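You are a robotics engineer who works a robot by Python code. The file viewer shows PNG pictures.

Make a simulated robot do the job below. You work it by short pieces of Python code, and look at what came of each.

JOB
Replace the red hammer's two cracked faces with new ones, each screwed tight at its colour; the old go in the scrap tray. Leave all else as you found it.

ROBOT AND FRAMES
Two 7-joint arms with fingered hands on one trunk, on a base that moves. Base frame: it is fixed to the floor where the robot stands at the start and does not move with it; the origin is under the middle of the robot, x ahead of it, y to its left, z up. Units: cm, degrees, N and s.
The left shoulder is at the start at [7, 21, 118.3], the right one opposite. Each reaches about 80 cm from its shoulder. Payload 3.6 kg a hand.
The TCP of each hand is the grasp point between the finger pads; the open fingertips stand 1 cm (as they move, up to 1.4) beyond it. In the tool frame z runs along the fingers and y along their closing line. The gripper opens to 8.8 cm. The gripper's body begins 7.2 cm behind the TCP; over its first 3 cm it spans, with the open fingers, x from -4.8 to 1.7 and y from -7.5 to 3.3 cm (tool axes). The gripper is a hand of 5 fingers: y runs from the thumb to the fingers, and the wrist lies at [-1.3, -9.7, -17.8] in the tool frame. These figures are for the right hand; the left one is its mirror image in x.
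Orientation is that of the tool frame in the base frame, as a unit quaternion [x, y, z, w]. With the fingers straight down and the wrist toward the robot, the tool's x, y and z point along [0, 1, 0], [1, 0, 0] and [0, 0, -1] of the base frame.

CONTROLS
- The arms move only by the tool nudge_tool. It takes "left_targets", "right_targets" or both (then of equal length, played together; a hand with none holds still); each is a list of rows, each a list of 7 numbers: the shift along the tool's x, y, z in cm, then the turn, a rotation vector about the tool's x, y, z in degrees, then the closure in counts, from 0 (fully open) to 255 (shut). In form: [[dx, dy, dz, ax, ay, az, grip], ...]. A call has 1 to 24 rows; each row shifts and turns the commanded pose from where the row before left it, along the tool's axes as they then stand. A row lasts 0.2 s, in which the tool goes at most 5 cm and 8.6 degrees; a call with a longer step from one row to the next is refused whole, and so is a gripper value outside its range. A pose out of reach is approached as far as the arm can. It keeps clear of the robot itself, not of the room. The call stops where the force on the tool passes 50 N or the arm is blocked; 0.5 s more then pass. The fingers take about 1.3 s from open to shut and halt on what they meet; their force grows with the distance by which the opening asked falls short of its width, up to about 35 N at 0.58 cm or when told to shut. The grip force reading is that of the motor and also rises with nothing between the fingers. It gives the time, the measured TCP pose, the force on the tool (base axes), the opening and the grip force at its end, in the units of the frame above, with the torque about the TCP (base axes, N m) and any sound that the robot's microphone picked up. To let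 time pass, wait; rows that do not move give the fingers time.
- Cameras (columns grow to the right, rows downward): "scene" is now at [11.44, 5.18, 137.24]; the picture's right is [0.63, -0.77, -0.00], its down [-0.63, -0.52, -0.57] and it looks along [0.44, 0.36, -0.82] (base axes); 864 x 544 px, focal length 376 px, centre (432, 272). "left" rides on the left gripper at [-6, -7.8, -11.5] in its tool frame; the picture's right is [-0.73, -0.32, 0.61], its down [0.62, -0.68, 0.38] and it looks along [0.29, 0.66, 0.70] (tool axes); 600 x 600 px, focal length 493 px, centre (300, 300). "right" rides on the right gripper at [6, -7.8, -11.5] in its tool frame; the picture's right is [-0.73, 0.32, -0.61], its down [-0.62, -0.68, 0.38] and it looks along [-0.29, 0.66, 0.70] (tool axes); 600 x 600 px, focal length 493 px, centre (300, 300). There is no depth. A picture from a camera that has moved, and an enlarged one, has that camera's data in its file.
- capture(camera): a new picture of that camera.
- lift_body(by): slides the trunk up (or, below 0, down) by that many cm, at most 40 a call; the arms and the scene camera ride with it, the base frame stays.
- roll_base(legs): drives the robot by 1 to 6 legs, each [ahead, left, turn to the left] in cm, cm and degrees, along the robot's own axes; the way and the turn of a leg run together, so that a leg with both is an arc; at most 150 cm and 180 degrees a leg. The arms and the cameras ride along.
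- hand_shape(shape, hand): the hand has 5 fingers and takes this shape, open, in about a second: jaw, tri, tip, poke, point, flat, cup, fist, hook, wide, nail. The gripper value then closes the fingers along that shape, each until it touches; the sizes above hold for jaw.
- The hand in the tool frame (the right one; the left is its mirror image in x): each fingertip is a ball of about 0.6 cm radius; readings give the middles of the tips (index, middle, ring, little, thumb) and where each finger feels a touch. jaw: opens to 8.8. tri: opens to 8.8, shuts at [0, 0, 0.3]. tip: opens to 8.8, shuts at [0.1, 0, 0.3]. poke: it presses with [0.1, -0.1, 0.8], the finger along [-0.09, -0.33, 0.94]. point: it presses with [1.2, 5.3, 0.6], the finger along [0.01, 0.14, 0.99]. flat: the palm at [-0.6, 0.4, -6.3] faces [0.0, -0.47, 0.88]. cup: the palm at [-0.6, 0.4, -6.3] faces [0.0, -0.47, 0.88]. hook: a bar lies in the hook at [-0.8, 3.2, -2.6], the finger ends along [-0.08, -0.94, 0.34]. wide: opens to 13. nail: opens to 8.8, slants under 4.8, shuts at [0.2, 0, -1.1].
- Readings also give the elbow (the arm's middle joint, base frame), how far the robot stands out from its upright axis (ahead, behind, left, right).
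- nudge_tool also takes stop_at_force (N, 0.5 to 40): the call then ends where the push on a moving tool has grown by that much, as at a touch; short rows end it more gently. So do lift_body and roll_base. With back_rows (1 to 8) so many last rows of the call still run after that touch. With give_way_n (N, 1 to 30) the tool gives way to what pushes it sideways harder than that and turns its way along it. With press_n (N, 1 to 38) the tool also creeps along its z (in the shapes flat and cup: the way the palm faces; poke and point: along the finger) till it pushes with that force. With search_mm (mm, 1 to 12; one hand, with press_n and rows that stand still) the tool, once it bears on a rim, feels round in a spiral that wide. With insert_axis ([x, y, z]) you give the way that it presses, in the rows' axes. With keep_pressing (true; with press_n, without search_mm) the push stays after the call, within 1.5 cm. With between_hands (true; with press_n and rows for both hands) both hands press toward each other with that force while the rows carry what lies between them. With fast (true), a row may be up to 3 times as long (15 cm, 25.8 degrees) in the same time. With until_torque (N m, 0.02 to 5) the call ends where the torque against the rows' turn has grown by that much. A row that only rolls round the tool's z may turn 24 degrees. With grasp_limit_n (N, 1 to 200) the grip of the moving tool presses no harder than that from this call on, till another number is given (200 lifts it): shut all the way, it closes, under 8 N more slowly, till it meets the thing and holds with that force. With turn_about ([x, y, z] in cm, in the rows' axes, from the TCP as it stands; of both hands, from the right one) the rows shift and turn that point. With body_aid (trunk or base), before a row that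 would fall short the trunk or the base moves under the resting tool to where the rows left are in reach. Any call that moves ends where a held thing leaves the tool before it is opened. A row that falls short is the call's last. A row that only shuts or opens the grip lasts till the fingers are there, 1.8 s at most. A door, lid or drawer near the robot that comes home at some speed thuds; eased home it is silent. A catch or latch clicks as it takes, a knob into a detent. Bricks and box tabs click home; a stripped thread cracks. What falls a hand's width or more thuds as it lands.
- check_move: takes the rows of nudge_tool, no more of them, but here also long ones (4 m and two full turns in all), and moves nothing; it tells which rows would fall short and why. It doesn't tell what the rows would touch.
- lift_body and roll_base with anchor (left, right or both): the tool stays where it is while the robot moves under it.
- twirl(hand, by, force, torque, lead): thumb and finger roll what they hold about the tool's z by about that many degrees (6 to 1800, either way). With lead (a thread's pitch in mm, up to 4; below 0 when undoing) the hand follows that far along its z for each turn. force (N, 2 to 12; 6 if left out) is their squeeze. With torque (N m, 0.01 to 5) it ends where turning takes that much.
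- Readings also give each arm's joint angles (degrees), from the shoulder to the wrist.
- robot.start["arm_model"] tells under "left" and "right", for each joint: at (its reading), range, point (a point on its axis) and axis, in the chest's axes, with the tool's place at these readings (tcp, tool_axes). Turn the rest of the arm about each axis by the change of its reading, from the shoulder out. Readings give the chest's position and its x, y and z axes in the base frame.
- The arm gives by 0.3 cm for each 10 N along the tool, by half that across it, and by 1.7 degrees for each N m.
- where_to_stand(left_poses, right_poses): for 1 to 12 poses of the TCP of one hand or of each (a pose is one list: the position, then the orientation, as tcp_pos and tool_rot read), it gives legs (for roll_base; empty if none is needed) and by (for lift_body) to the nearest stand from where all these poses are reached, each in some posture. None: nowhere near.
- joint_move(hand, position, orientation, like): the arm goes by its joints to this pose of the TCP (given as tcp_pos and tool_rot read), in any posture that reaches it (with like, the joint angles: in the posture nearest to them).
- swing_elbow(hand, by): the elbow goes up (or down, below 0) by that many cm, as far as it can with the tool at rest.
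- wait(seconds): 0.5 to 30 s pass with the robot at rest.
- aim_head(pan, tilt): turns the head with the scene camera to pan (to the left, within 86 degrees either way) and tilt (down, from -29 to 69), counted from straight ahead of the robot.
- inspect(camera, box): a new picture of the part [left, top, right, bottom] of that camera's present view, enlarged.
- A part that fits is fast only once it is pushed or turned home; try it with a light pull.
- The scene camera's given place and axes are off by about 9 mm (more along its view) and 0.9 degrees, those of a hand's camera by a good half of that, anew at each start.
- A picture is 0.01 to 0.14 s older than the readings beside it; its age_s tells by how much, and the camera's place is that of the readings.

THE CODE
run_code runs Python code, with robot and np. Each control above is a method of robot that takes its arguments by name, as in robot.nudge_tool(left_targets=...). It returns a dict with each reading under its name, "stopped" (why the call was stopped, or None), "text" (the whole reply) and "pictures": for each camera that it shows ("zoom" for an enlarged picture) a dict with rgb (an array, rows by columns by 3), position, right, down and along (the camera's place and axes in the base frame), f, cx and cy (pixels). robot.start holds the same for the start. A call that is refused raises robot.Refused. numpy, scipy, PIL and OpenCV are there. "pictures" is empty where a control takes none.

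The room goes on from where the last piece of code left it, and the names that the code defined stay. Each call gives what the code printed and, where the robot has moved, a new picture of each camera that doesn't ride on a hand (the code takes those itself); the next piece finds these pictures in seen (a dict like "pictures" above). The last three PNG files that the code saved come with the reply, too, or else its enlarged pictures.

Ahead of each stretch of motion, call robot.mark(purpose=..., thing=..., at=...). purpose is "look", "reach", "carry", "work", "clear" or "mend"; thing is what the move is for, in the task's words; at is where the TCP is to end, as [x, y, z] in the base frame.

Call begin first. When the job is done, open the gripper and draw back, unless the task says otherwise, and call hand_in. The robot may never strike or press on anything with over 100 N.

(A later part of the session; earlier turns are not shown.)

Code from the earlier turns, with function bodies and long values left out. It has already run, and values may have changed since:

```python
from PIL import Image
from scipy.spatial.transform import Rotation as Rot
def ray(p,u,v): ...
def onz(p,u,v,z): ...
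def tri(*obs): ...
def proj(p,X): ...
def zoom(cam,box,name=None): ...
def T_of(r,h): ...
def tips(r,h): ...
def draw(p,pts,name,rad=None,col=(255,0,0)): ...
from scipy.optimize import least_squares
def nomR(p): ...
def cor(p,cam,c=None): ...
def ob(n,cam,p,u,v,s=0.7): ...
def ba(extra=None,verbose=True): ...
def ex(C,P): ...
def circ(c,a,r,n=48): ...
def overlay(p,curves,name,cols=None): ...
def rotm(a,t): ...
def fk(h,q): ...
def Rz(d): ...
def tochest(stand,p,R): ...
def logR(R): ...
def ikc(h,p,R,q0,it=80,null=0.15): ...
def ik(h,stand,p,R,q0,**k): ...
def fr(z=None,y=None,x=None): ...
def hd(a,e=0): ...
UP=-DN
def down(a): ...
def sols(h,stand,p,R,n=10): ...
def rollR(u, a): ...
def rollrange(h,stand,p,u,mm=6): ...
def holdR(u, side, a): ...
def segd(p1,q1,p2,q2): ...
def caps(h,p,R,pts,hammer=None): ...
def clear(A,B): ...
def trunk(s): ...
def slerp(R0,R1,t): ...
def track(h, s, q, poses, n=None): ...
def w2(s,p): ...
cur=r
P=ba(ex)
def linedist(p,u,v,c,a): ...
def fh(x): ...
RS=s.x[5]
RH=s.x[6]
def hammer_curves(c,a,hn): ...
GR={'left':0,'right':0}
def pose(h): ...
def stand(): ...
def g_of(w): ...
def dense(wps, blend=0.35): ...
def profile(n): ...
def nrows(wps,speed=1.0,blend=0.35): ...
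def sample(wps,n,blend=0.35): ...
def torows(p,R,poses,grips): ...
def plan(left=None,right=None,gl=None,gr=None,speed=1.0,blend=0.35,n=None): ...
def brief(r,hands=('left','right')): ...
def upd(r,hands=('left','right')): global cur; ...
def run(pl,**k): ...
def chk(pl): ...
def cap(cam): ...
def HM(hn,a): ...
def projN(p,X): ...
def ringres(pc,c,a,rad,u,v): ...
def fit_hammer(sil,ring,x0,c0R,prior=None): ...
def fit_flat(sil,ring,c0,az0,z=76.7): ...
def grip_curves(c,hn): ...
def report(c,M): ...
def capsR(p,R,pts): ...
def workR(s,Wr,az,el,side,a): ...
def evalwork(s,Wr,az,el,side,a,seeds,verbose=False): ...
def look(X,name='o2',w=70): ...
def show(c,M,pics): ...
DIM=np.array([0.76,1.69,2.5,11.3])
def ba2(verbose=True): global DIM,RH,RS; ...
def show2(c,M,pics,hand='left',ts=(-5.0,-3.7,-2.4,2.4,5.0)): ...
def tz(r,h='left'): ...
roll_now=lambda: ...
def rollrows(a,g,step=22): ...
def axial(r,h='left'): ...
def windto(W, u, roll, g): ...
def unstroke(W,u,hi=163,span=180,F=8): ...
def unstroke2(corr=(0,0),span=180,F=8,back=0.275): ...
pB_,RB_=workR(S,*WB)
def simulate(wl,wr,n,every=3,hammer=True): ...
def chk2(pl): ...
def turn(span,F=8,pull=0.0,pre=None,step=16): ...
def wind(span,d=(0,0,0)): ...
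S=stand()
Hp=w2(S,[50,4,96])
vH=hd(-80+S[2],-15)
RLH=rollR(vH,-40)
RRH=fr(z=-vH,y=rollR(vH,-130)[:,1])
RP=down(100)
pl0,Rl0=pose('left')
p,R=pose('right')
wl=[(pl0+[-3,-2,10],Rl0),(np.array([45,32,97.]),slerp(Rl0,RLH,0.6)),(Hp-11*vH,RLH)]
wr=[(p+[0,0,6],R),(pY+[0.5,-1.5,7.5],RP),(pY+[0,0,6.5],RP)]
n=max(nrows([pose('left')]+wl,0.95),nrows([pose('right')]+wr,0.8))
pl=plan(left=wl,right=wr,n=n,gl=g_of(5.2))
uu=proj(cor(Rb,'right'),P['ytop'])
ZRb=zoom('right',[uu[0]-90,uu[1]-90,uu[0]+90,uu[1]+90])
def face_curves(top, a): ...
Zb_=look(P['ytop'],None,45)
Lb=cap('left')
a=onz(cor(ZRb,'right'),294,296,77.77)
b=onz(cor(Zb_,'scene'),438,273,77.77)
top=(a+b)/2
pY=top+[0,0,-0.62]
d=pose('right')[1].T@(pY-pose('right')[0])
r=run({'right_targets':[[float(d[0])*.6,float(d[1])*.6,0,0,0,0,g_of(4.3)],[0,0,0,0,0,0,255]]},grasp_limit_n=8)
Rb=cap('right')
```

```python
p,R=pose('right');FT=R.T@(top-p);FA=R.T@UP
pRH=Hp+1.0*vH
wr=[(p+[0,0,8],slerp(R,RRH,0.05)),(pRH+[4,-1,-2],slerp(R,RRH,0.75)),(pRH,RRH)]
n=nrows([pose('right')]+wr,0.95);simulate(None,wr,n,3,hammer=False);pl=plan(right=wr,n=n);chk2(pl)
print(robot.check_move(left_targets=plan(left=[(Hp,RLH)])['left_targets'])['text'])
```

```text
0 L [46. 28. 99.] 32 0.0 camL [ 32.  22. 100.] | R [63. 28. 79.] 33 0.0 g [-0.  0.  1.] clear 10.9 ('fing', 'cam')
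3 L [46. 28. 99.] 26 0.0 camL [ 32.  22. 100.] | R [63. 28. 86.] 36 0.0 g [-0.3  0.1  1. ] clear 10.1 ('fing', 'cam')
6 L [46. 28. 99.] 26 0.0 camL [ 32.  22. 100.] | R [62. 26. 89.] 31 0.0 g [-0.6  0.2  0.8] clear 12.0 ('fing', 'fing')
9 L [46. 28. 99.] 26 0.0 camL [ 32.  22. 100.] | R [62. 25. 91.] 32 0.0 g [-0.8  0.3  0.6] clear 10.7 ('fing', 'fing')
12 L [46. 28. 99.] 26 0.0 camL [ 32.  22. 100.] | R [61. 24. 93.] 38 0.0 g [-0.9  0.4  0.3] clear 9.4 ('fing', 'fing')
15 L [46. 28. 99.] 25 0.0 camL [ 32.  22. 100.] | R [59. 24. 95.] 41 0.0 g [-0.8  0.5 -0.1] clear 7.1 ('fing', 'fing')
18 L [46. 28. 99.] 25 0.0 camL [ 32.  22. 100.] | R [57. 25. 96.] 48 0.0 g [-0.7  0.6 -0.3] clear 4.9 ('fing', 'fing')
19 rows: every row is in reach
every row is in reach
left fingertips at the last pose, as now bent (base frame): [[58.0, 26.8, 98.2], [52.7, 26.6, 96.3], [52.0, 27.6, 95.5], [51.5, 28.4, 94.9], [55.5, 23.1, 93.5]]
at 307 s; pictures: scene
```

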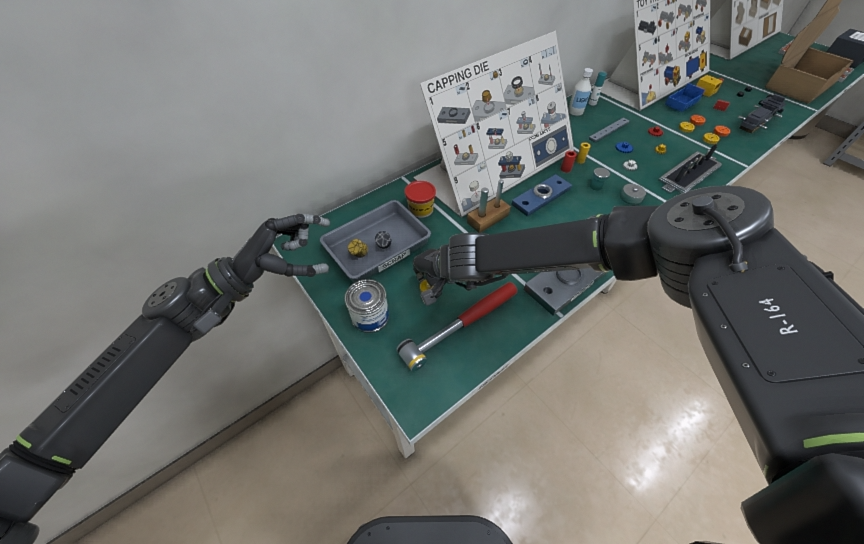

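```python
robot.mark(purpose='carry',thing='new yellow face',at=pRH.round(1).tolist())
r=run(plan(right=wr,left=[(Hp-6*vH,RLH)],n=n));print(r['right_fingertips'])
def face_views(top,a):
    global ZLf,ZSf,ZRf
    out=[]
    for cam in('left','right'):
        b=cap(cam);uu=np.clip(proj(cor(b,cam),top-1.0*a),110,490);out.append(zoom(cam,[uu[0]-110,uu[1]-110,uu[0]+110,uu[1]+110]))
    ZLf,ZRf=out;ZSf=look(top-1.0*a,None,45)
    for i,(z,cam) in enumerate(((ZLf,'left'),(ZSf,'scene'),(ZRf,'right'))):overlay(cor(z,cam),face_curves(top,a),'o%d'%(i+1))
p,R=pose('right');ft,fa=p+R@FT,R@FA;face_views(ft,fa)
```

```text
t 311.4 stopped None
  left [51.03, 26.74, 97.49] [0.433, 0.666, 0.174, 0.582] F [0.5, 0.4, 0.4] T [0.0, 0.01, 0.0] gap 5.4 ff 0.1 q [8.0, 33.8, -19.1, 102.5, 138.2, -33.9, -57.1]
  right [57.35, 24.9, 95.73] [-0.287, -0.536, 0.167, 0.776] F [-0.2, -0.2, -0.3] T [0.02, 0.02, -0.01] gap 2.86 ff 7.8 q [50.8, 40.0, -76.6, 95.2, -31.5, 17.7, -140.7]
  > right_touch: [[-0.09, 1.59, 0.25], -, -, -, [0.02, -1.64, 0.17]]
  > left joints allow a turn about the tool's z of: [70.0, -50.0]
  > right joints allow a turn about the tool's z of: [80.0, -30.0]
[[0.01, 2.07, 0.29], [-0.73, -0.19, -5.03], [-2.11, -0.45, -5.46], [-3.05, -0.55, -5.96], [-0.16, -2.09, 0.29]]
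at 311 s; pictures: scene, o1.png, o2.png, o3.png
```

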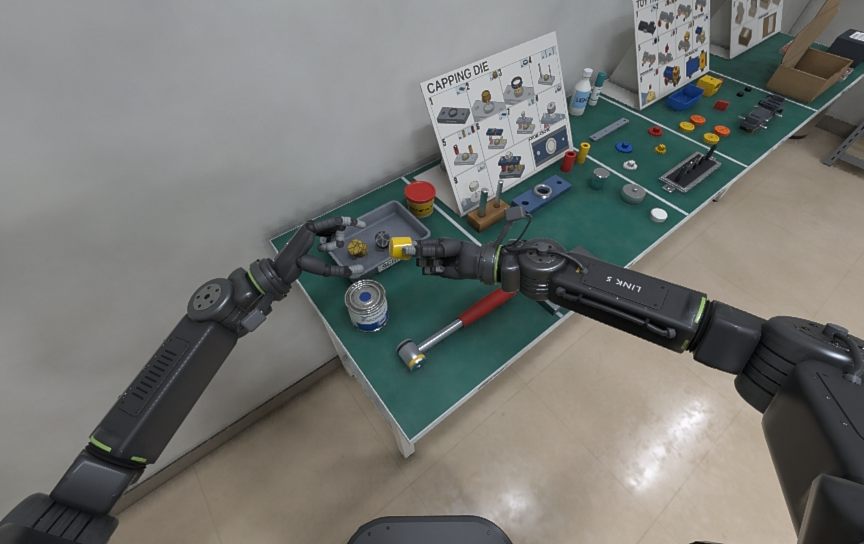

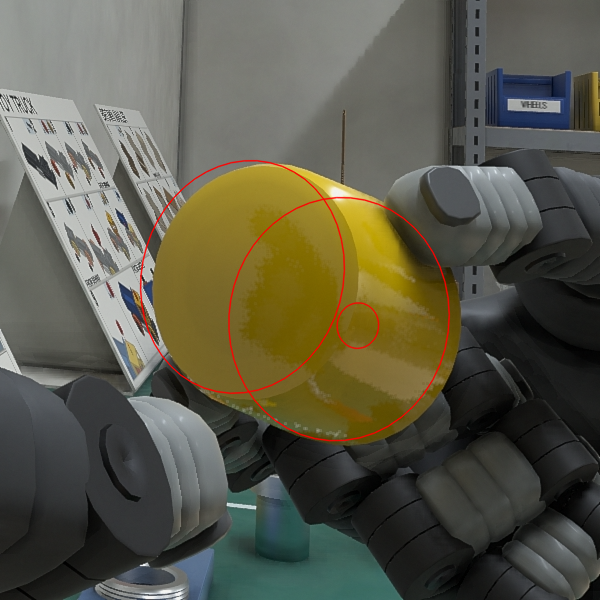

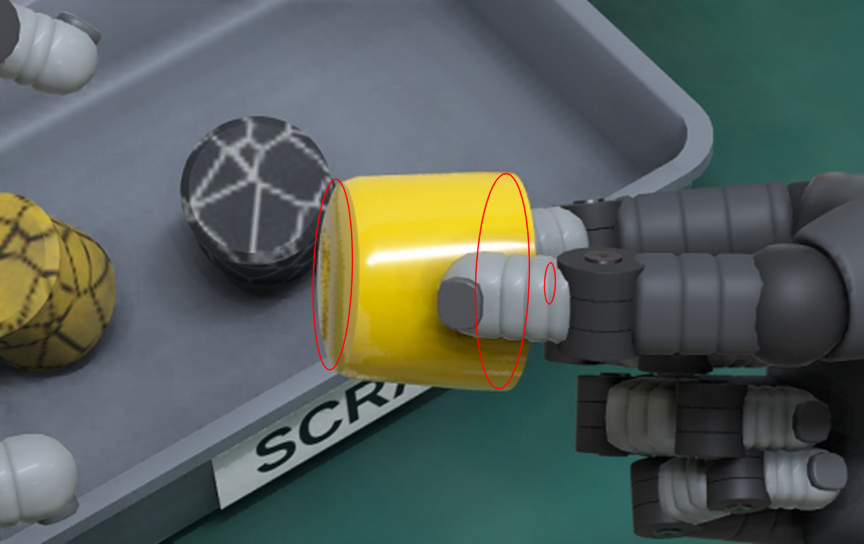

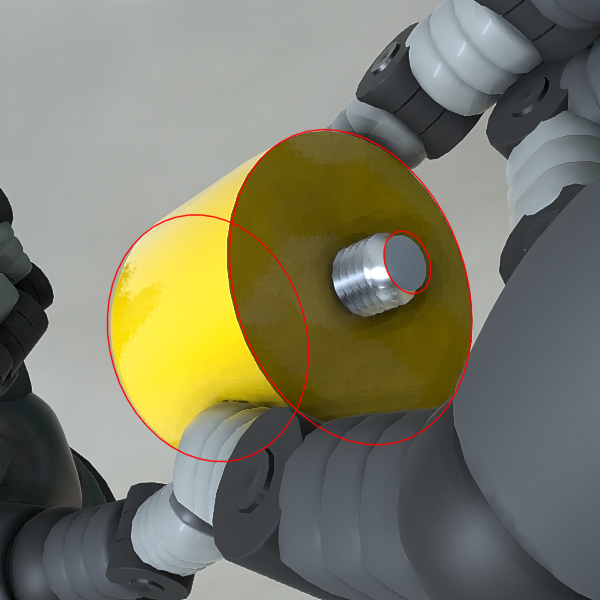

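```python
pl_,Rl=pose('left');RLg=fr(z=fa,y=Rl[:,1]);Wg=ft-1.58*fa
robot.mark(purpose='reach',thing='new yellow face',at=Wg.round(1).tolist())
pl=plan(left=[(Wg,RLg)],n=5,gl=g_of(5.0));print(robot.check_move(**pl)['text'])
r=run(pl);print(pose('left')[1].T@(Wg-pose('left')[0]),pose('left')[1].T@fa)
p,R=pose('right');ft,fa=p+R@FT,R@FA;face_views(ft,fa)
def addtips(z,cam,name,hand='left'):
    q=cor(z,cam);im=np.array(Image.open(name+'.png'));q=dict(q,rgb=im);overlay(q,[circ(t,t-q['position'],0.6) for t in tips(cur,hand)[[0,4]]],name,[(0,255,255)]*2)
addtips(ZLf,'left','o1');addtips(ZSf,'scene','o2');addtips(ZRf,'right','o3')
```

```text
every row is in reach
left fingertips at the last pose, as now bent (base frame): [[57.9, 26.8, 98.2], [52.6, 26.6, 96.3], [51.9, 27.7, 95.4], [51.4, 28.5, 94.9], [55.4, 23.2, 93.5]]
t 313.0 stopped None
  left [56.49, 25.18, 95.9] [0.43, 0.666, 0.177, 0.583] F [0.1, 0.9, -0.1] T [-0.03, -0.01, 0.03] gap 5.17 ff 0.0 q [11.1, 26.6, -24.7, 99.5, 132.9, -29.9, -58.3]
  > right_touch: [[-0.08, 1.64, 0.33], -, -, -, [-0.08, -1.72, 0.16]]
  > left joints allow a turn about the tool's z of: [90.0, -60.0]
[-0.03  0.01 -0.01] [-0.   -0.01  1.  ]
at 313 s; pictures: scene, o1.png, o2.png, o3.png
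```

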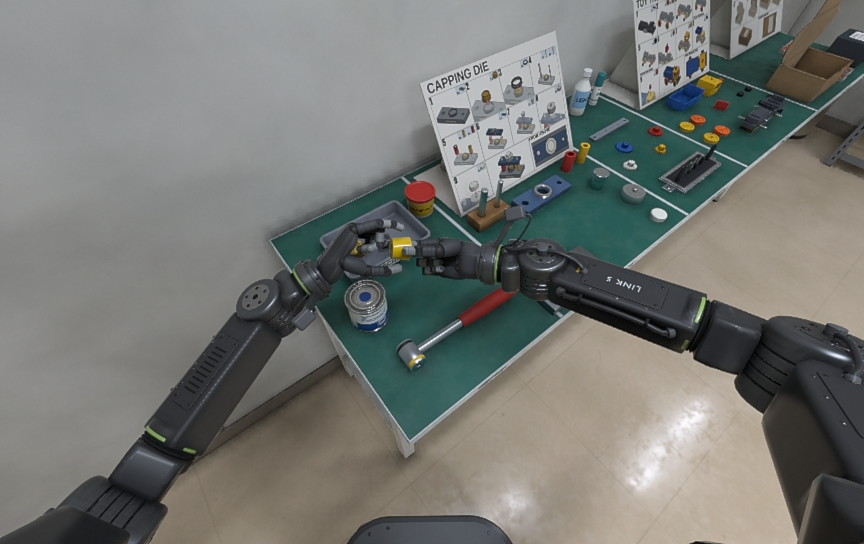

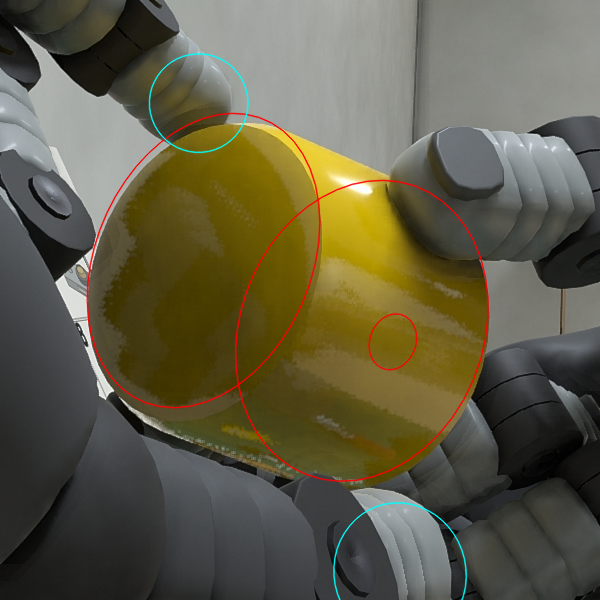

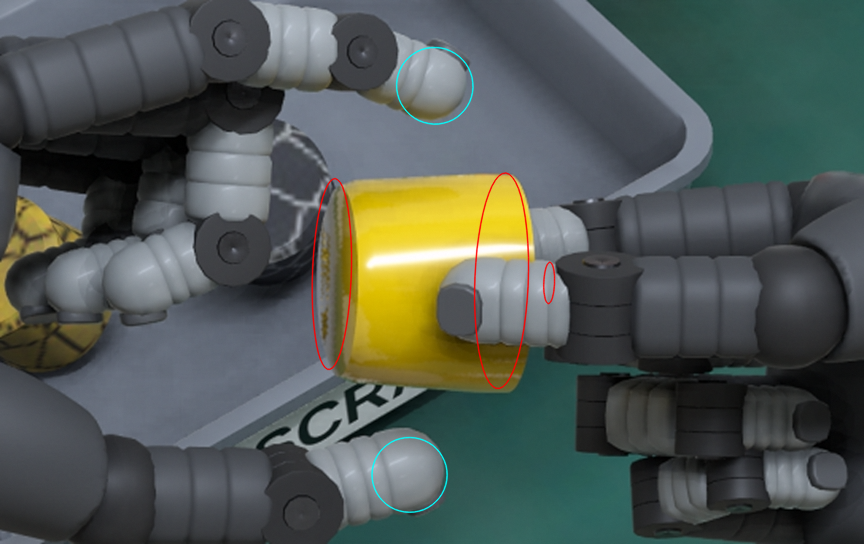

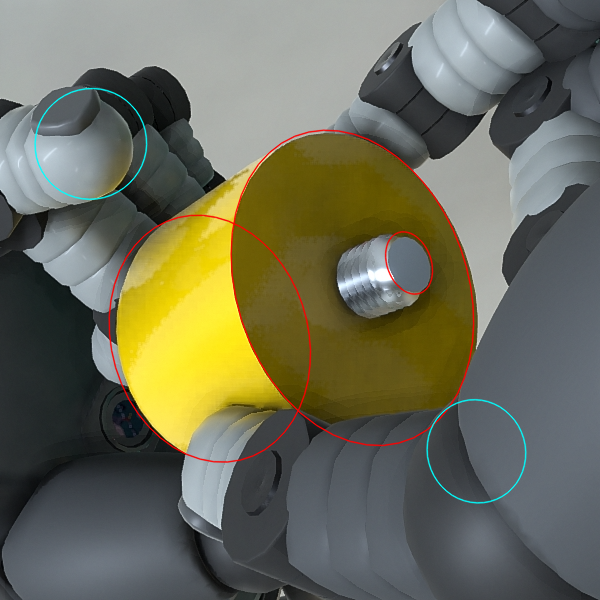

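```python
r=run({'left_targets':[[0,-0.08,0,0,0,0,g_of(4.2)],[0,0,0,0,0,0,255]]},grasp_limit_n=8);print(r['left_fingertips'],axial(r))
if r['left_finger_force']>3 and 2.4<r['left_finger_gap']<3.4:
    robot.mark(purpose='clear',thing='new yellow face',at=(pose('right')[0]+3*vH).round(1).tolist())
    g=g_of(5.0)
    r=run({'right_targets':[[0,0,0,0,0,0,g],[0,0,-1.2,0,0,0,g],[0,0,-1.8,0,0,0,g],[0,0,-1.0,0,0,0,g]]});print(r['left_fingertips'])
pl_,Rl=pose('left');ft,fa=pl_+1.58*Rl[:,2],Rl[:,2];face_views(ft,fa)
```

```text
t 315.2 stopped None
  left [56.36, 25.13, 95.9] [0.43, 0.666, 0.177, 0.583] F [0.1, 0.8, 0.6] T [-0.01, -0.02, -0.03] gap 2.63 ff 7.7 q [10.9, 26.5, -24.6, 99.6, 132.8, -29.8, -58.3]
  > left_touch: [[0.01, 1.61, 0.37], -, -, -, [0.02, -1.72, 0.26]]
  > right_touch: [[-0.06, 1.59, 0.39], -, -, -, [-0.04, -1.63, 0.26]]
  > left joints allow a turn about the tool's z of: [90.0, -60.0]
[[0.0, 1.87, 0.39], [0.7, -0.3, -4.56], [2.06, -0.56, -5.14], [3.0, -0.74, -5.61], [0.02, -2.14, 0.19]] [ 0.25  0.93 -0.27]
t 317.5 stopped None
  right [61.17, 23.76, 94.8] [-0.287, -0.536, 0.167, 0.776] F [-0.1, -0.4, -0.3] T [0.0, 0.0, 0.04] gap 5.13 ff 0.1 q [47.8, 43.3, -72.9, 92.6, -28.4, 24.1, -145.2]
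  > left_touch: [[0.0, 1.47, 0.48], -, -, -, [-0.02, -1.8, 0.32]]
  > right joints allow a turn about the tool's z of: [80.0, -30.0]
[[0.1, 1.84, 0.29], [0.69, -0.19, -4.89], [2.08, -0.41, -5.45], [3.06, -0.57, -5.86], [-0.11, -2.27, 0.26]]
at 318 s; pictures: scene, o1.png, o2.png, o3.png
```

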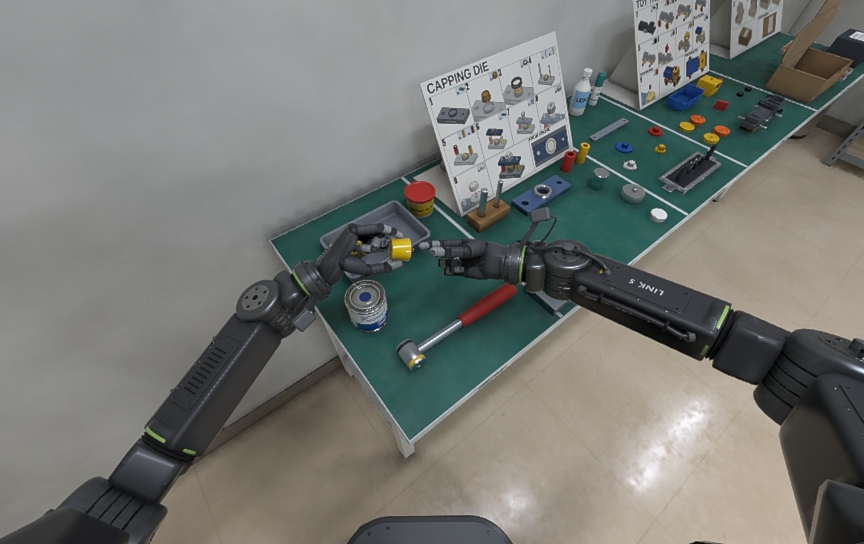

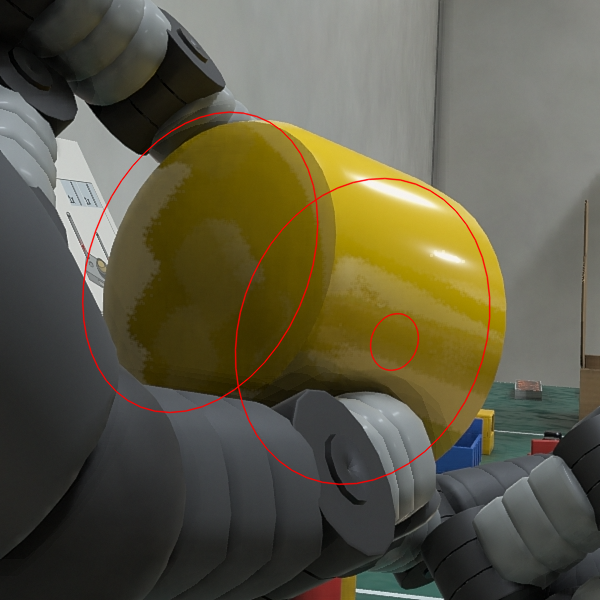

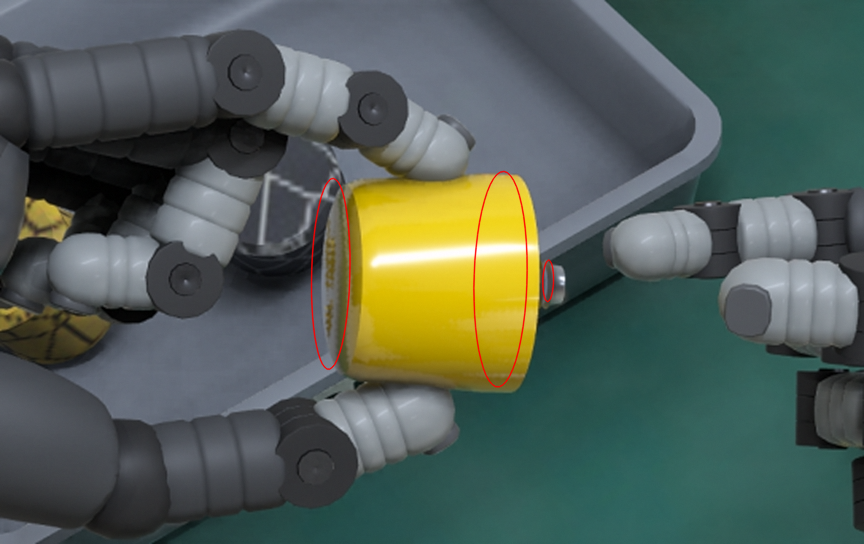

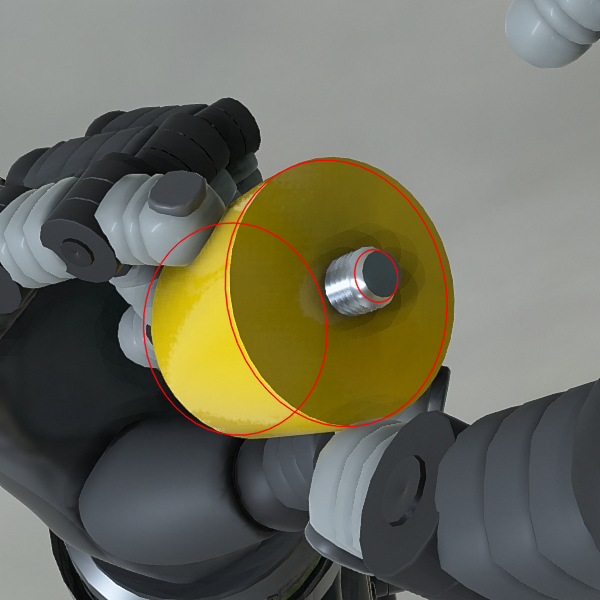

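```python
def fit_face(pts,top0,a0,prior=0.02):
    # pts: (pic,cam,t,radius,u,v) ; t along the stud direction from the flat face
    CP={id(o[0]):cor(o[0],o[1]) for o in pts};B=fr(z=a0,y=[0.3,0.5,0.8])
    un=lambda x:(top0+x[:3],(a0+B[:,:2]@x[3:5]/3)/np.linalg.norm(a0+B[:,:2]@x[3:5]/3))
    def f(x):
        t0_,a=un(x);r=list(x*prior)
        for p_,cam,t,rad,u_,v_ in pts:
            if rad>0:r.append(ringres(CP[id(p_)],t0_+t*a,a,rad,u_,v_))
            else:o,d=ray(CP[id(p_)],u_,v_);r.extend(np.cross(t0_+t*a-o,d))
        return np.array(r)
    jac=lambda x:np.column_stack([(f(x+e)-f(x-e))/2e-3 for e in np.eye(5)*1e-3])
    s=least_squares(f,np.zeros(5),jac);print('res',np.round(s.fun[5:],2));return un(s.x)
pts=[(ZRf,'right',0,1.72,330,157),(ZRf,'right',0,1.72,454,300),(ZRf,'right',0,1.72,230,275),(ZRf,'right',0,1.72,350,426),(ZRf,'right',0,1.72,415,200),(ZRf,'right',0,1.72,270,385),(ZRf,'right',0.8,0,380,274),(ZRf,'right',-2.65,1.53,152,330),
     (ZSf,'scene',0,1.72,515,174),(ZSf,'scene',0,1.72,540,280),(ZSf,'scene',0,1.72,510,392),(ZSf,'scene',0.8,0,560,285),(ZSf,'scene',-2.65,1.53,345,182),(ZSf,'scene',-2.65,1.53,343,375),
     (ZLf,'left',0,1.72,506,310),(ZLf,'left',0,1.72,470,205),(ZLf,'left',0,1.72,470,425),(ZLf,'left',-2.65,1.53,260,121),(ZLf,'left',-2.65,1.53,335,240)]
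ft,fa=fit_face(pts,ft,fa);pl_,Rl=pose('left');LT,LA=Rl.T@(ft-pl_),Rl.T@fa;print('face in L',LT,LA)
Lref=cap('left')
Zh=look(np.array([63,19,77.]),'o1',80)
```

```text
res [ 0.04 -0.02  0.02 -0.05 -0.01 -0.03  0.03  0.03 -0.05 -0.   -0.01  0.03
  0.05 -0.03  0.02  0.    0.02  0.04  0.03  0.09  0.04 -0.   -0.06]
face in L [-0.05 -0.03  1.77] [-0.01  0.01  1.  ]
at 318 s; pictures: o1.png
```

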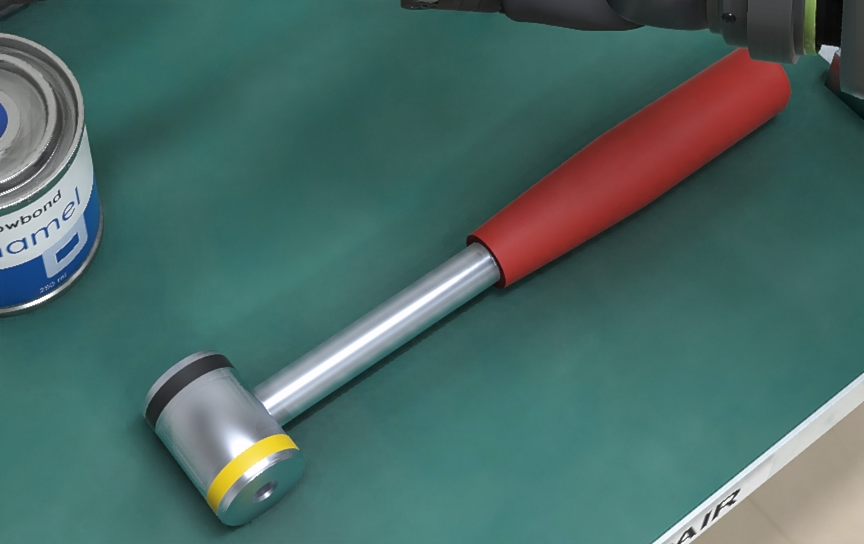

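```python
silB=[(Zh,'scene','h',155,432),(Zh,'scene','h',238,375),(Zh,'scene','h',206,500),(Zh,'scene','h',290,437),(Zh,'scene','s',255,390),(Zh,'scene','s',282,426),(Zh,'scene','s',467,246),(Zh,'scene','s',496,283)]
HC,HAz=fit_flat(silB,[],np.array([54,16.2]),12,z=76.65);print(HC,HAz)
D=14.3;RG=down(HAz+90);pG=HC+D*hd(HAz);pG[2]=76.05
S=stand();uY=hd(-42+S[2],-32);WpY=w2(S,[54,7,94]);RLY=rollR(uY,-17)
p,R=pose('right');pl_,Rl=pose('left')
wr=[(p+[5,-2,-3],slerp(R,RG,0.45)),(pG+[0,0,7.5],RG)]
wl=[(pl_+[-6,1,2],slerp(Rl,RLY,0.4)),(WpY-10*uY,RLY)]
n=nrows([pose('right')]+wr,0.97);simulate(wl,wr,n,3,hammer=False);pl=plan(left=wl,right=wr,n=n);chk2(pl)
```

```text
res [-0.01 -0.05 -0.01  0.03 -0.01 -0.03  0.05  0.06]
[53.91 17.   76.65] 10.050614711921385
0 L [56. 25. 96.] 40 0.0 camL [42. 19. 97.] | R [61. 24. 95.] 41 0.0 g [-0.8  0.6 -0.2] clear -1.1 ('fing', 'fing')
3 L [53. 26. 97.] 37 0.0 camL [40. 18. 98.] | R [63. 23. 93.] 34 0.0 g [-0.9  0.5  0.1] clear 3.9 ('fing', 'fing')
6 L [51. 26. 98.] 30 0.0 camL [39. 17. 99.] | R [65. 22. 92.] 30 0.0 g [-0.8  0.4  0.4] clear 9.0 ('fing', 'fing')
9 L [50. 26. 98.] 25 0.0 camL [ 38.  16. 100.] | R [67. 21. 90.] 25 0.0 g [-0.7  0.2  0.7] clear 12.6 ('fing', 'fing')
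12 L [49. 26. 99.] 20 0.0 camL [ 38.  16. 100.] | R [67. 21. 87.] 28 0.0 g [-0.4  0.1  0.9] clear 15.6 ('fing', 'fing')
15 L [48. 27. 99.] 16 0.0 camL [ 38.  15. 101.] | R [68. 20. 84.] 38 0.0 g [-0.1  0.   1. ] clear 16.4 ('fing', 'cam')
17 L [47. 27. 99.] 15 0.0 camL [ 39.  15. 101.] | R [68. 19. 84.] 29 0.0 g [-0.  0.  1.] clear 17.0 ('fing', 'cam')
18 rows: every row is in reach
at 318 s; pictures: scene
```

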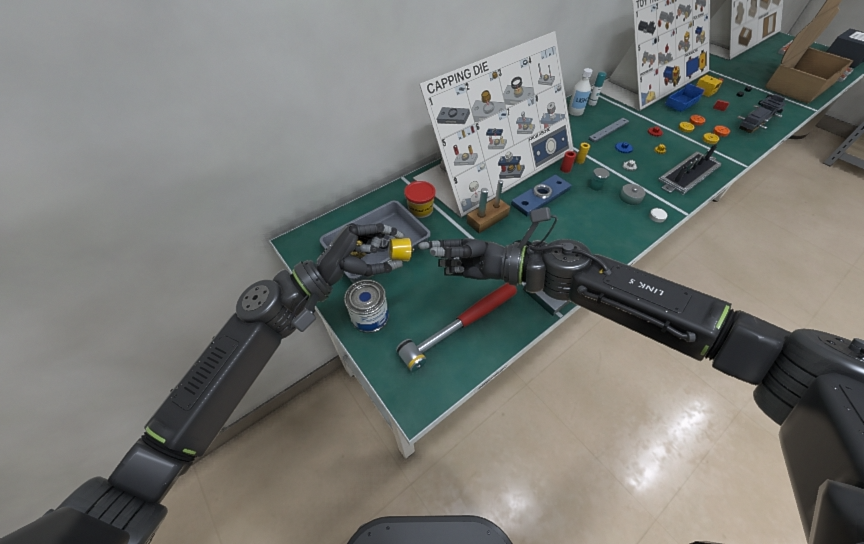

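```python
robot.mark(purpose='reach',thing='red hammer',at=pG.round(1).tolist())
r=run(pl)
r=upd(robot.hand_shape(shape='jaw',hand='right'),['right']);GR['right']=0
r=run(plan(right=[(pG,RG)],gr=g_of(5.0),n=7),grasp_limit_n=200);d=pose('right')[1].T@(pG-pose('right')[0]);print(d,r['left_fingertips'])
Rb=cap('right');overlay(cor(Rb,'right'),hammer_curves(HC,hd(HAz+90),hd(HAz))[4:]+grip_curves(HC+[0,0,-.1],hd(HAz)),'o1')
Lb=cap('left');Image.fromarray(np.hstack([Lref['rgb'][260:500,180:420],Lb['rgb'][260:500,180:420]])).resize((960,480)).save('o2.png')
```

```text
t 321.7 stopped None
  left [47.38, 26.7, 99.4] [0.381, 0.788, 0.354, 0.33] F [-0.2, 0.8, -0.4] T [-0.02, -0.01, 0.02] gap 2.5 ff 8.0 q [13.1, 61.8, -42.3, 129.6, 128.4, 22.0, -62.5]
  right [67.99, 19.6, 83.35] [-0.085, 0.996, 0.004, -0.001] F [0.2, -0.6, -0.1] T [0.0, -0.01, 0.0] gap 5.13 ff 0.0 q [80.0, 42.2, -109.7, 106.5, -137.4, 38.8, -127.2]
  > left_touch: [[-0.01, 1.43, 0.39], -, -, -, [-0.03, -1.85, 0.36]]
  > left joints allow a turn about the tool's z of: [280.0, -50.0]
  > right joints allow a turn about the tool's z of: [150.0, -20.0]
t 322.6 stopped None
  right [67.95, 19.62, 83.38] [-0.085, 0.996, 0.004, -0.001] F [0.2, -1.5, 0.0] T [0.03, -0.03, -0.03] gap 8.5 ff 0.1 q [80.0, 42.2, -109.7, 106.5, -137.4, 38.8, -127.2]
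  > left_touch: [[0.02, 1.55, 0.37], -, -, -, [0.0, -1.8, 0.33]]
t 324.5 stopped None
  right [68.05, 19.4, 76.23] [-0.087, 0.996, -0.002, 0.002] F [-0.6, -0.3, 0.1] T [0.03, -0.01, 0.0] gap 4.93 ff 0.1 q [71.7, 38.0, -111.3, 97.3, -146.3, 33.2, -123.2]
  > left_touch: [[0.05, 1.51, 0.43], -, -, -, [0.01, -1.81, 0.29]]
  > right joints allow a turn about the tool's z of: [150.0, -20.0]
[0.04 0.11 0.18] [[0.1, 1.84, 0.29], [0.69, -0.19, -4.89], [2.08, -0.41, -5.45], [3.06, -0.57, -5.86], [0.04, -2.17, 0.3]]
at 324 s; pictures: scene, o1.png, o2.png
```

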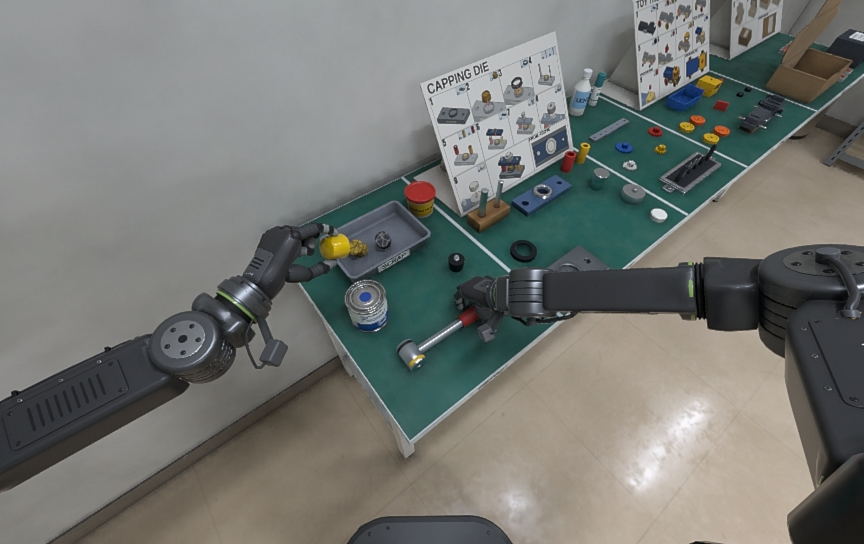

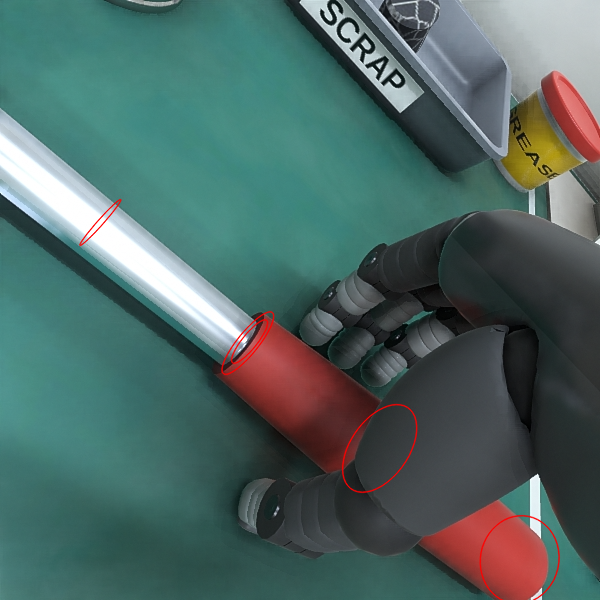

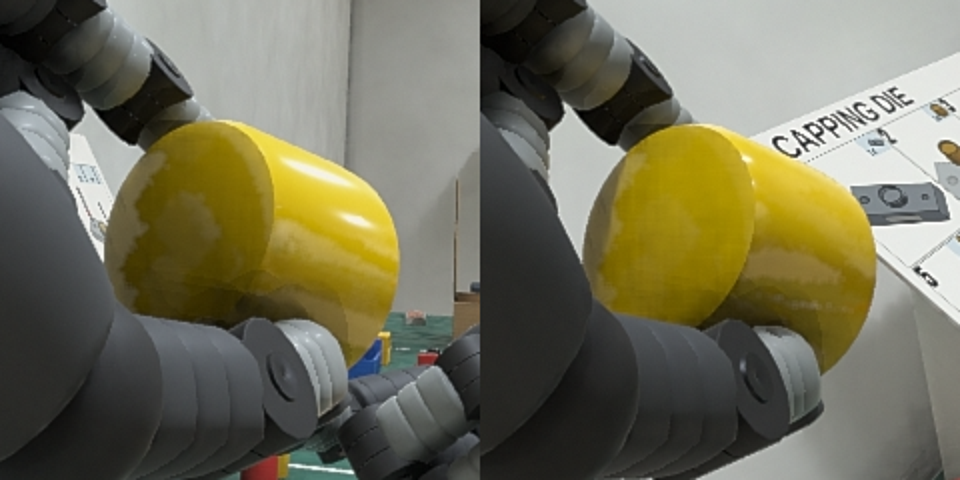

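```python
r=run({'right_targets':[[0,0.1,0.17,0,0,0,g_of(4.5)]]+[[0,0,0,0,0,0,255]]*3});print(r['right_fingertips'])
Rb=cap('right');Image.fromarray(Rb['rgb']).save('o1.png')
```

```text
t 327.6 stopped None
  right [67.96, 19.52, 75.89] [-0.086, 0.996, -0.002, 0.002] F [0.1, -0.3, -0.3] T [0.02, 0.0, -0.01] gap 0.43 ff 35.1 q [71.4, 37.8, -111.2, 96.9, -146.5, 33.1, -123.1]
  > left_mean force: [0.23, 0.08, -0.3]
  > left_touch: [[0.03, 1.45, 0.41], -, -, -, [-0.17, -1.83, 0.34]]
  > right_mean force: [-0.01, 0.83, 0.89]
  > right_touch: [[0.61, 1.42, -2.34], -, -, [-3.91, 1.39, -3.12], [0.07, -0.85, -2.26]]
  > right joints allow a turn about the tool's z of: [150.0, -20.0]
[[0.5, 0.49, 0.13], [-0.9, -0.39, -0.17], [-2.3, 0.37, -0.23], [-3.43, 0.62, -1.09], [0.11, 0.04, -0.21]]
at 328 s; pictures: scene, o1.png
```

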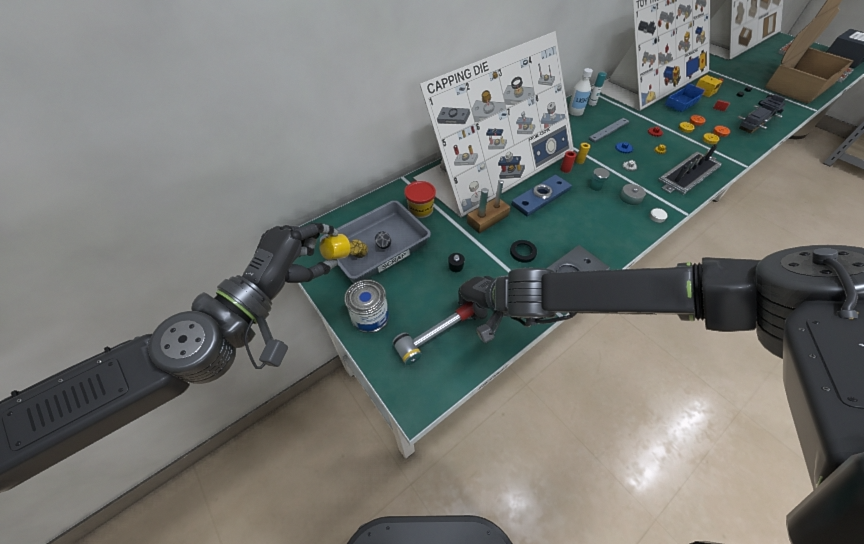

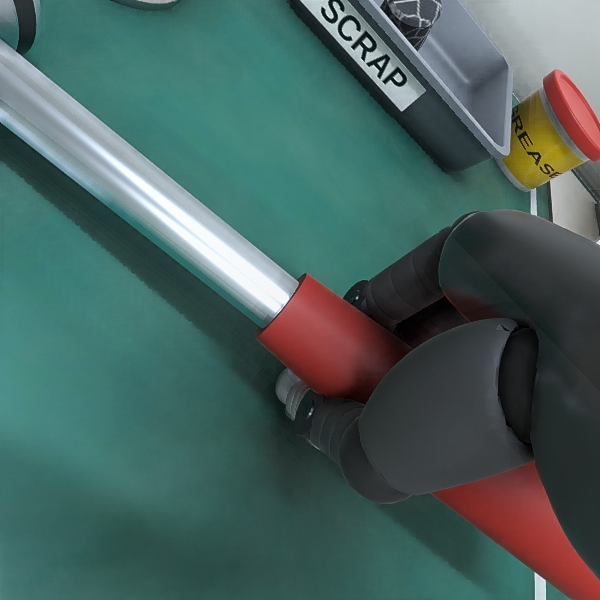

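```python
MT=HM([-0.88,-0.12,-0.46],[-0.11,0.99,-0.03]);CT=np.array([12.8,1.3,3.0])
pW=np.array([62.2,18.4,90.75]);RW=Rot.from_quat([0.532,0.794,-0.083,-0.281]).as_matrix()
p,R=pose('right')
wr=[(p+[0,0,11],R),(np.array([67,17.5,93.]),slerp(R,RW,0.55)),(pW,RW)]
n=24;simulate(None,wr,n,3);pl=plan(right=wr,n=n,blend=0.3);chk2(pl)
print([round(np.linalg.norm(x[:3]),1) for x in pl['right_targets']])
```

```text
0 L [47. 27. 99.] 15 0.0 camL [ 38.  15. 101.] | R [55. 19. 74.] 21 0.0 g [0. 0. 1.] clear 19.0 ('fing', 'cam')
3 L [47. 27. 99.] 15 0.0 camL [ 38.  15. 101.] | R [55. 19. 81.] 29 0.0 g [0. 0. 1.] clear 14.8 ('fing', 'head')
6 L [47. 27. 99.] 15 0.0 camL [ 38.  15. 101.] | R [55. 20. 87.] 30 0.0 g [-0.1  0.   1. ] clear 9.7 ('fing', 'head')
9 L [47. 27. 99.] 15 0.0 camL [ 38.  15. 101.] | R [55. 23. 90.] 25 0.0 g [-0.2  0.1  1. ] clear 7.6 ('fing', 'head')
12 L [47. 27. 99.] 15 0.0 camL [ 38.  15. 101.] | R [56. 25. 92.] 21 0.0 g [-0.3  0.1  1. ] clear 5.2 ('fing', 'head')
15 L [47. 27. 99.] 15 0.0 camL [ 38.  15. 101.] | R [56. 27. 93.] 19 0.0 g [-0.3  0.2  0.9] clear 3.2 ('fing', 'head')
18 L [47. 27. 99.] 15 0.0 camL [ 38.  15. 101.] | R [57. 29. 93.] 18 0.0 g [-0.3  0.3  0.9] clear 2.6 ('fing', 'head')
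21 L [47. 27. 99.] 15 0.0 camL [ 38.  15. 101.] | R [58. 30. 93.] 18 0.0 g [-0.4  0.4  0.8] clear 3.5 ('fing', 'head')
23 L [47. 27. 99.] 15 0.0 camL [ 38.  15. 101.] | R [58. 31. 92.] 18 0.0 g [-0.4  0.4  0.8] clear 4.0 ('fing', 'head')
24 rows: every row is in reach
[np.float64(1.0), np.float64(2.0), np.float64(2.5), np.float64(2.5), np.float64(2.4), np.float64(1.3), np.float64(0.8), np.float64(0.6), np.float64(0.6), np.float64(0.6), np.float64(0.6), np.float64(0.6), np.float64(0.5), np.float64(0.4), np.float64(0.4), np.float64(0.4), np.float64(0.5), np.float64(0.6), np.float64(0.6), np.float64(0.6), np.float64(0.6), np.float64(0.6), np.float64(0.4), np.float64(0.2)]
at 328 s; pictures: scene
```

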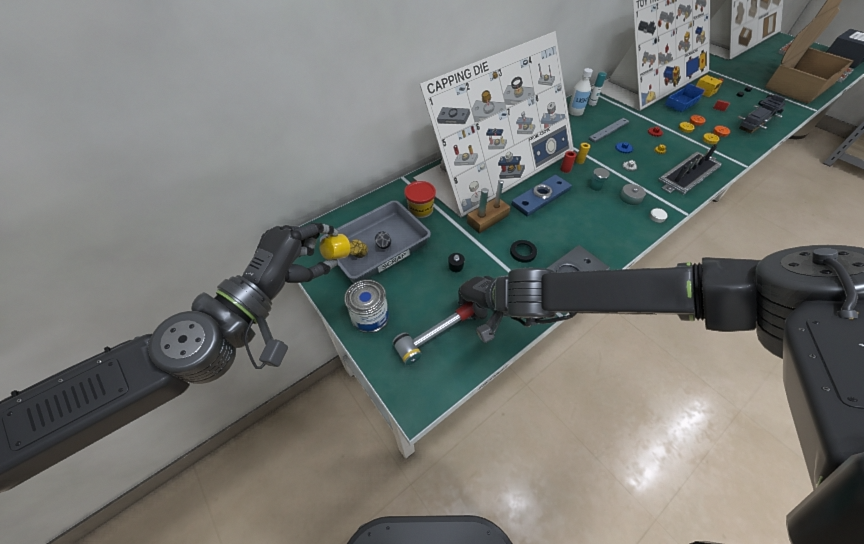

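```python
robot.mark(purpose='carry',thing='red hammer',at=pW.tolist())
r=run(plan(right=wr,n=22,blend=0.3));print(r['right_fingertips'])
p,R=pose('right');c,M=p+R@CT,R@MT
def steel_curves(c,M,side): return [circ(c+t*M[:,1],M[:,1],RH) for t in(-2.25,2.25)]+[circ(c+side*2.4*M[:,1],M[:,1],0.5)]+[circ(c+t*M[:,0],M[:,0],RS) for t in(2,6.5)]+[circ(c+DIM[3]*M[:,0],M[:,0],1.1)]
def head_views(c,M,side,draw=True):
    global ZL_,ZS_,RB_
    b=cap('left');uu=np.clip(proj(cor(b,'left'),c+side*2*M[:,1]+1.5*M[:,0]),130,470);ZL_=zoom('left',[uu[0]-130,uu[1]-130,uu[0]+130,uu[1]+130])
    ZS_=look(c+side*2.5*M[:,1]+1.5*M[:,0],None,60);RB_=cap('right')
    for i,(z,cam) in enumerate(((ZL_,'left'),(ZS_,'scene'),(RB_,'right'))):overlay(cor(z,cam),steel_curves(c,M,side) if draw else [],'o%d'%(i+1))
head_views(c,M,-1,False)
```

```text
t 333.3 stopped None
  right [62.27, 18.34, 90.83] [0.528, 0.796, -0.085, -0.283] F [0.8, -0.6, -3.4] T [-0.12, 0.0, 0.01] gap 0.15 ff 34.8 q [84.1, 38.6, -99.3, 117.5, -121.6, 70.2, -46.3]
  > left_touch: [[0.0, 1.48, 0.35], -, -, -, [-0.08, -1.66, 0.25]]
  > right_touch: [[0.83, 1.37, -2.4], -, -, [-4.06, 1.08, -5.23], [0.2, -0.96, -2.59]]
  > right joints allow a turn about the tool's z of: [140.0, -180.0]
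[[0.61, 0.46, 0.24], [-0.75, -0.42, -0.26], [-2.24, 0.05, -0.28], [-3.46, 0.45, -1.12], [0.21, -0.02, -0.1]]
at 333 s; pictures: scene, o1.png, o2.png, o3.png
```

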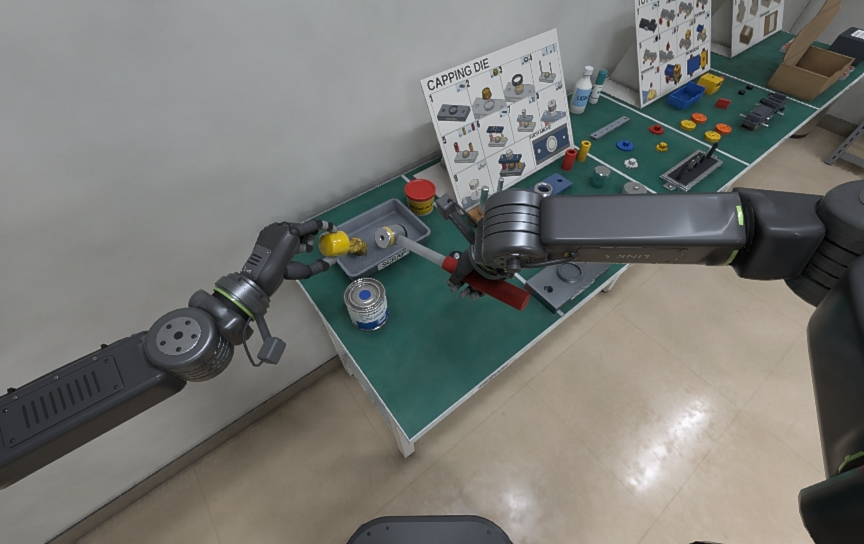

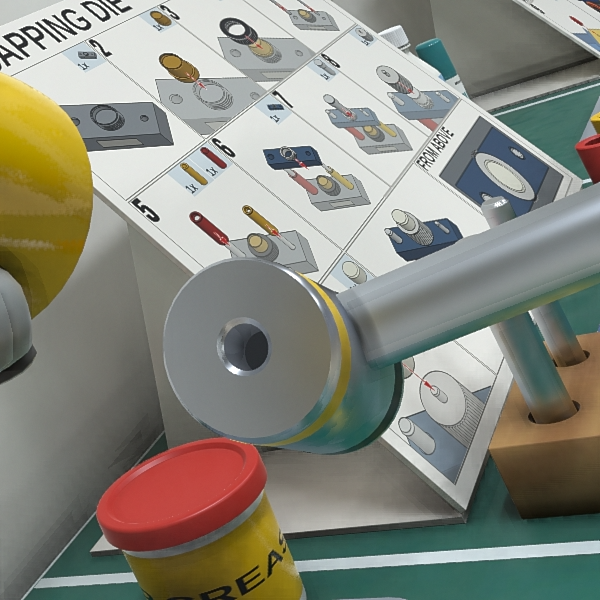

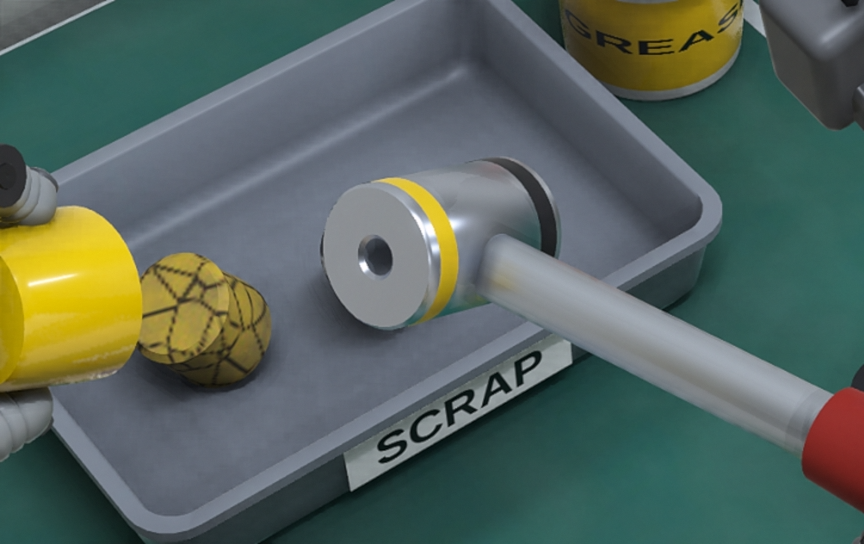

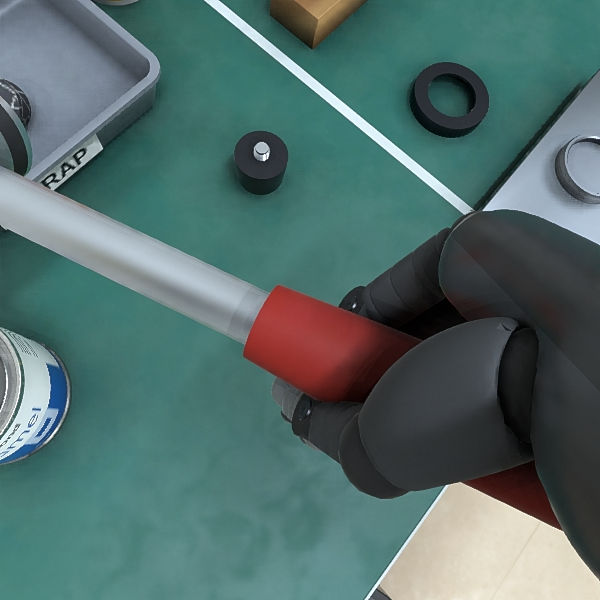

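```python
RF=1.55
sil=[(ZL_,'left','s',345,290),(ZL_,'left','s',590,186),(ZL_,'left','s',410,357),(ZL_,'left','s',590,284),(ZL_,'left','h',310,452),
 (ZS_,'scene','h',400,176),(ZS_,'scene','h',480,160),(ZS_,'scene','h',425,322),(ZS_,'scene','h',480,305),(ZS_,'scene','s',545,254),(ZS_,'scene','s',830,392),(ZS_,'scene','s',510,312),(ZS_,'scene','s',800,455),
 (RB_,'right','s',40,184),(RB_,'right','s',265,291),(RB_,'right','s',5,227),(RB_,'right','s',240,343)]
ring=[(ZL_,'left','h',-2.4,0,244,346),(ZS_,'scene','h',-2.4,0,376,256)]*2+[(ZL_,'left','h',-2.4,RF,*q_) for q_ in((165,350),(330,365),(245,259),(250,442))]+[(ZS_,'scene','h',-2.4,RF,*q_) for q_ in((324,250),(428,265),(367,182),(385,328))]+[(ZL_,'left','h',2.25,RH,403,385),(ZL_,'left','h',2.25,RH,350,452),(ZS_,'scene','h',2.25,RH,561,220),(RB_,'right','h',2.25,RH,32,160),(RB_,'right','s',DIM[3],1.1,257,318)]
c,M=fit_hammer(sil,ring,c,M);report(c,M)
hole=c-2.4*M[:,1];print('hole',hole,tri((cor(ZL_,'left'),244,346),(cor(ZS_,'scene'),376,256)))
overlay(cor(ZL_,'left'),steel_curves(c,M,-1),'o1');pl_,Rl=pose('left')
overlay(cor(ZS_,'scene'),steel_curves(c,M,-1)+face_curves(pl_+Rl@LT,Rl@LA),'o2')
Lb=cap('left');Image.fromarray(np.hstack([Lref['rgb'][260:500,180:420],Lb['rgb'][260:500,180:420]])).resize((960,480)).save('o3.png')
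```

```text
res [ 0.03 -0.   -0.   -0.02 -0.02 -0.05 -0.05  0.05  0.   -0.04 -0.04  0.06
  0.01  0.01  0.01 -0.03 -0.02  0.02 -0.03 -0.01 -0.02 -0.02 -0.02  0.02
 -0.03 -0.01 -0.02 -0.02 -0.02  0.03  0.03  0.08  0.09  0.    0.04  0.12
  0.11 -0.07 -0.03  0.02  0.01  0.13]
head [57.53 30.88 92.19] in tool [12.98  1.02  3.49] | handle [ 0.43 -0.89  0.11] in tool [-0.88 -0.08 -0.47] | axis [ 0.81  0.33 -0.49] in tool [-0.11  0.99  0.02]
hole [55.59 30.08 93.35] (array([55.61, 30.06, 93.37]), [0.021961259343036305, 0.021961259343054356])
at 333 s; pictures: o1.png, o2.png, o3.png
```

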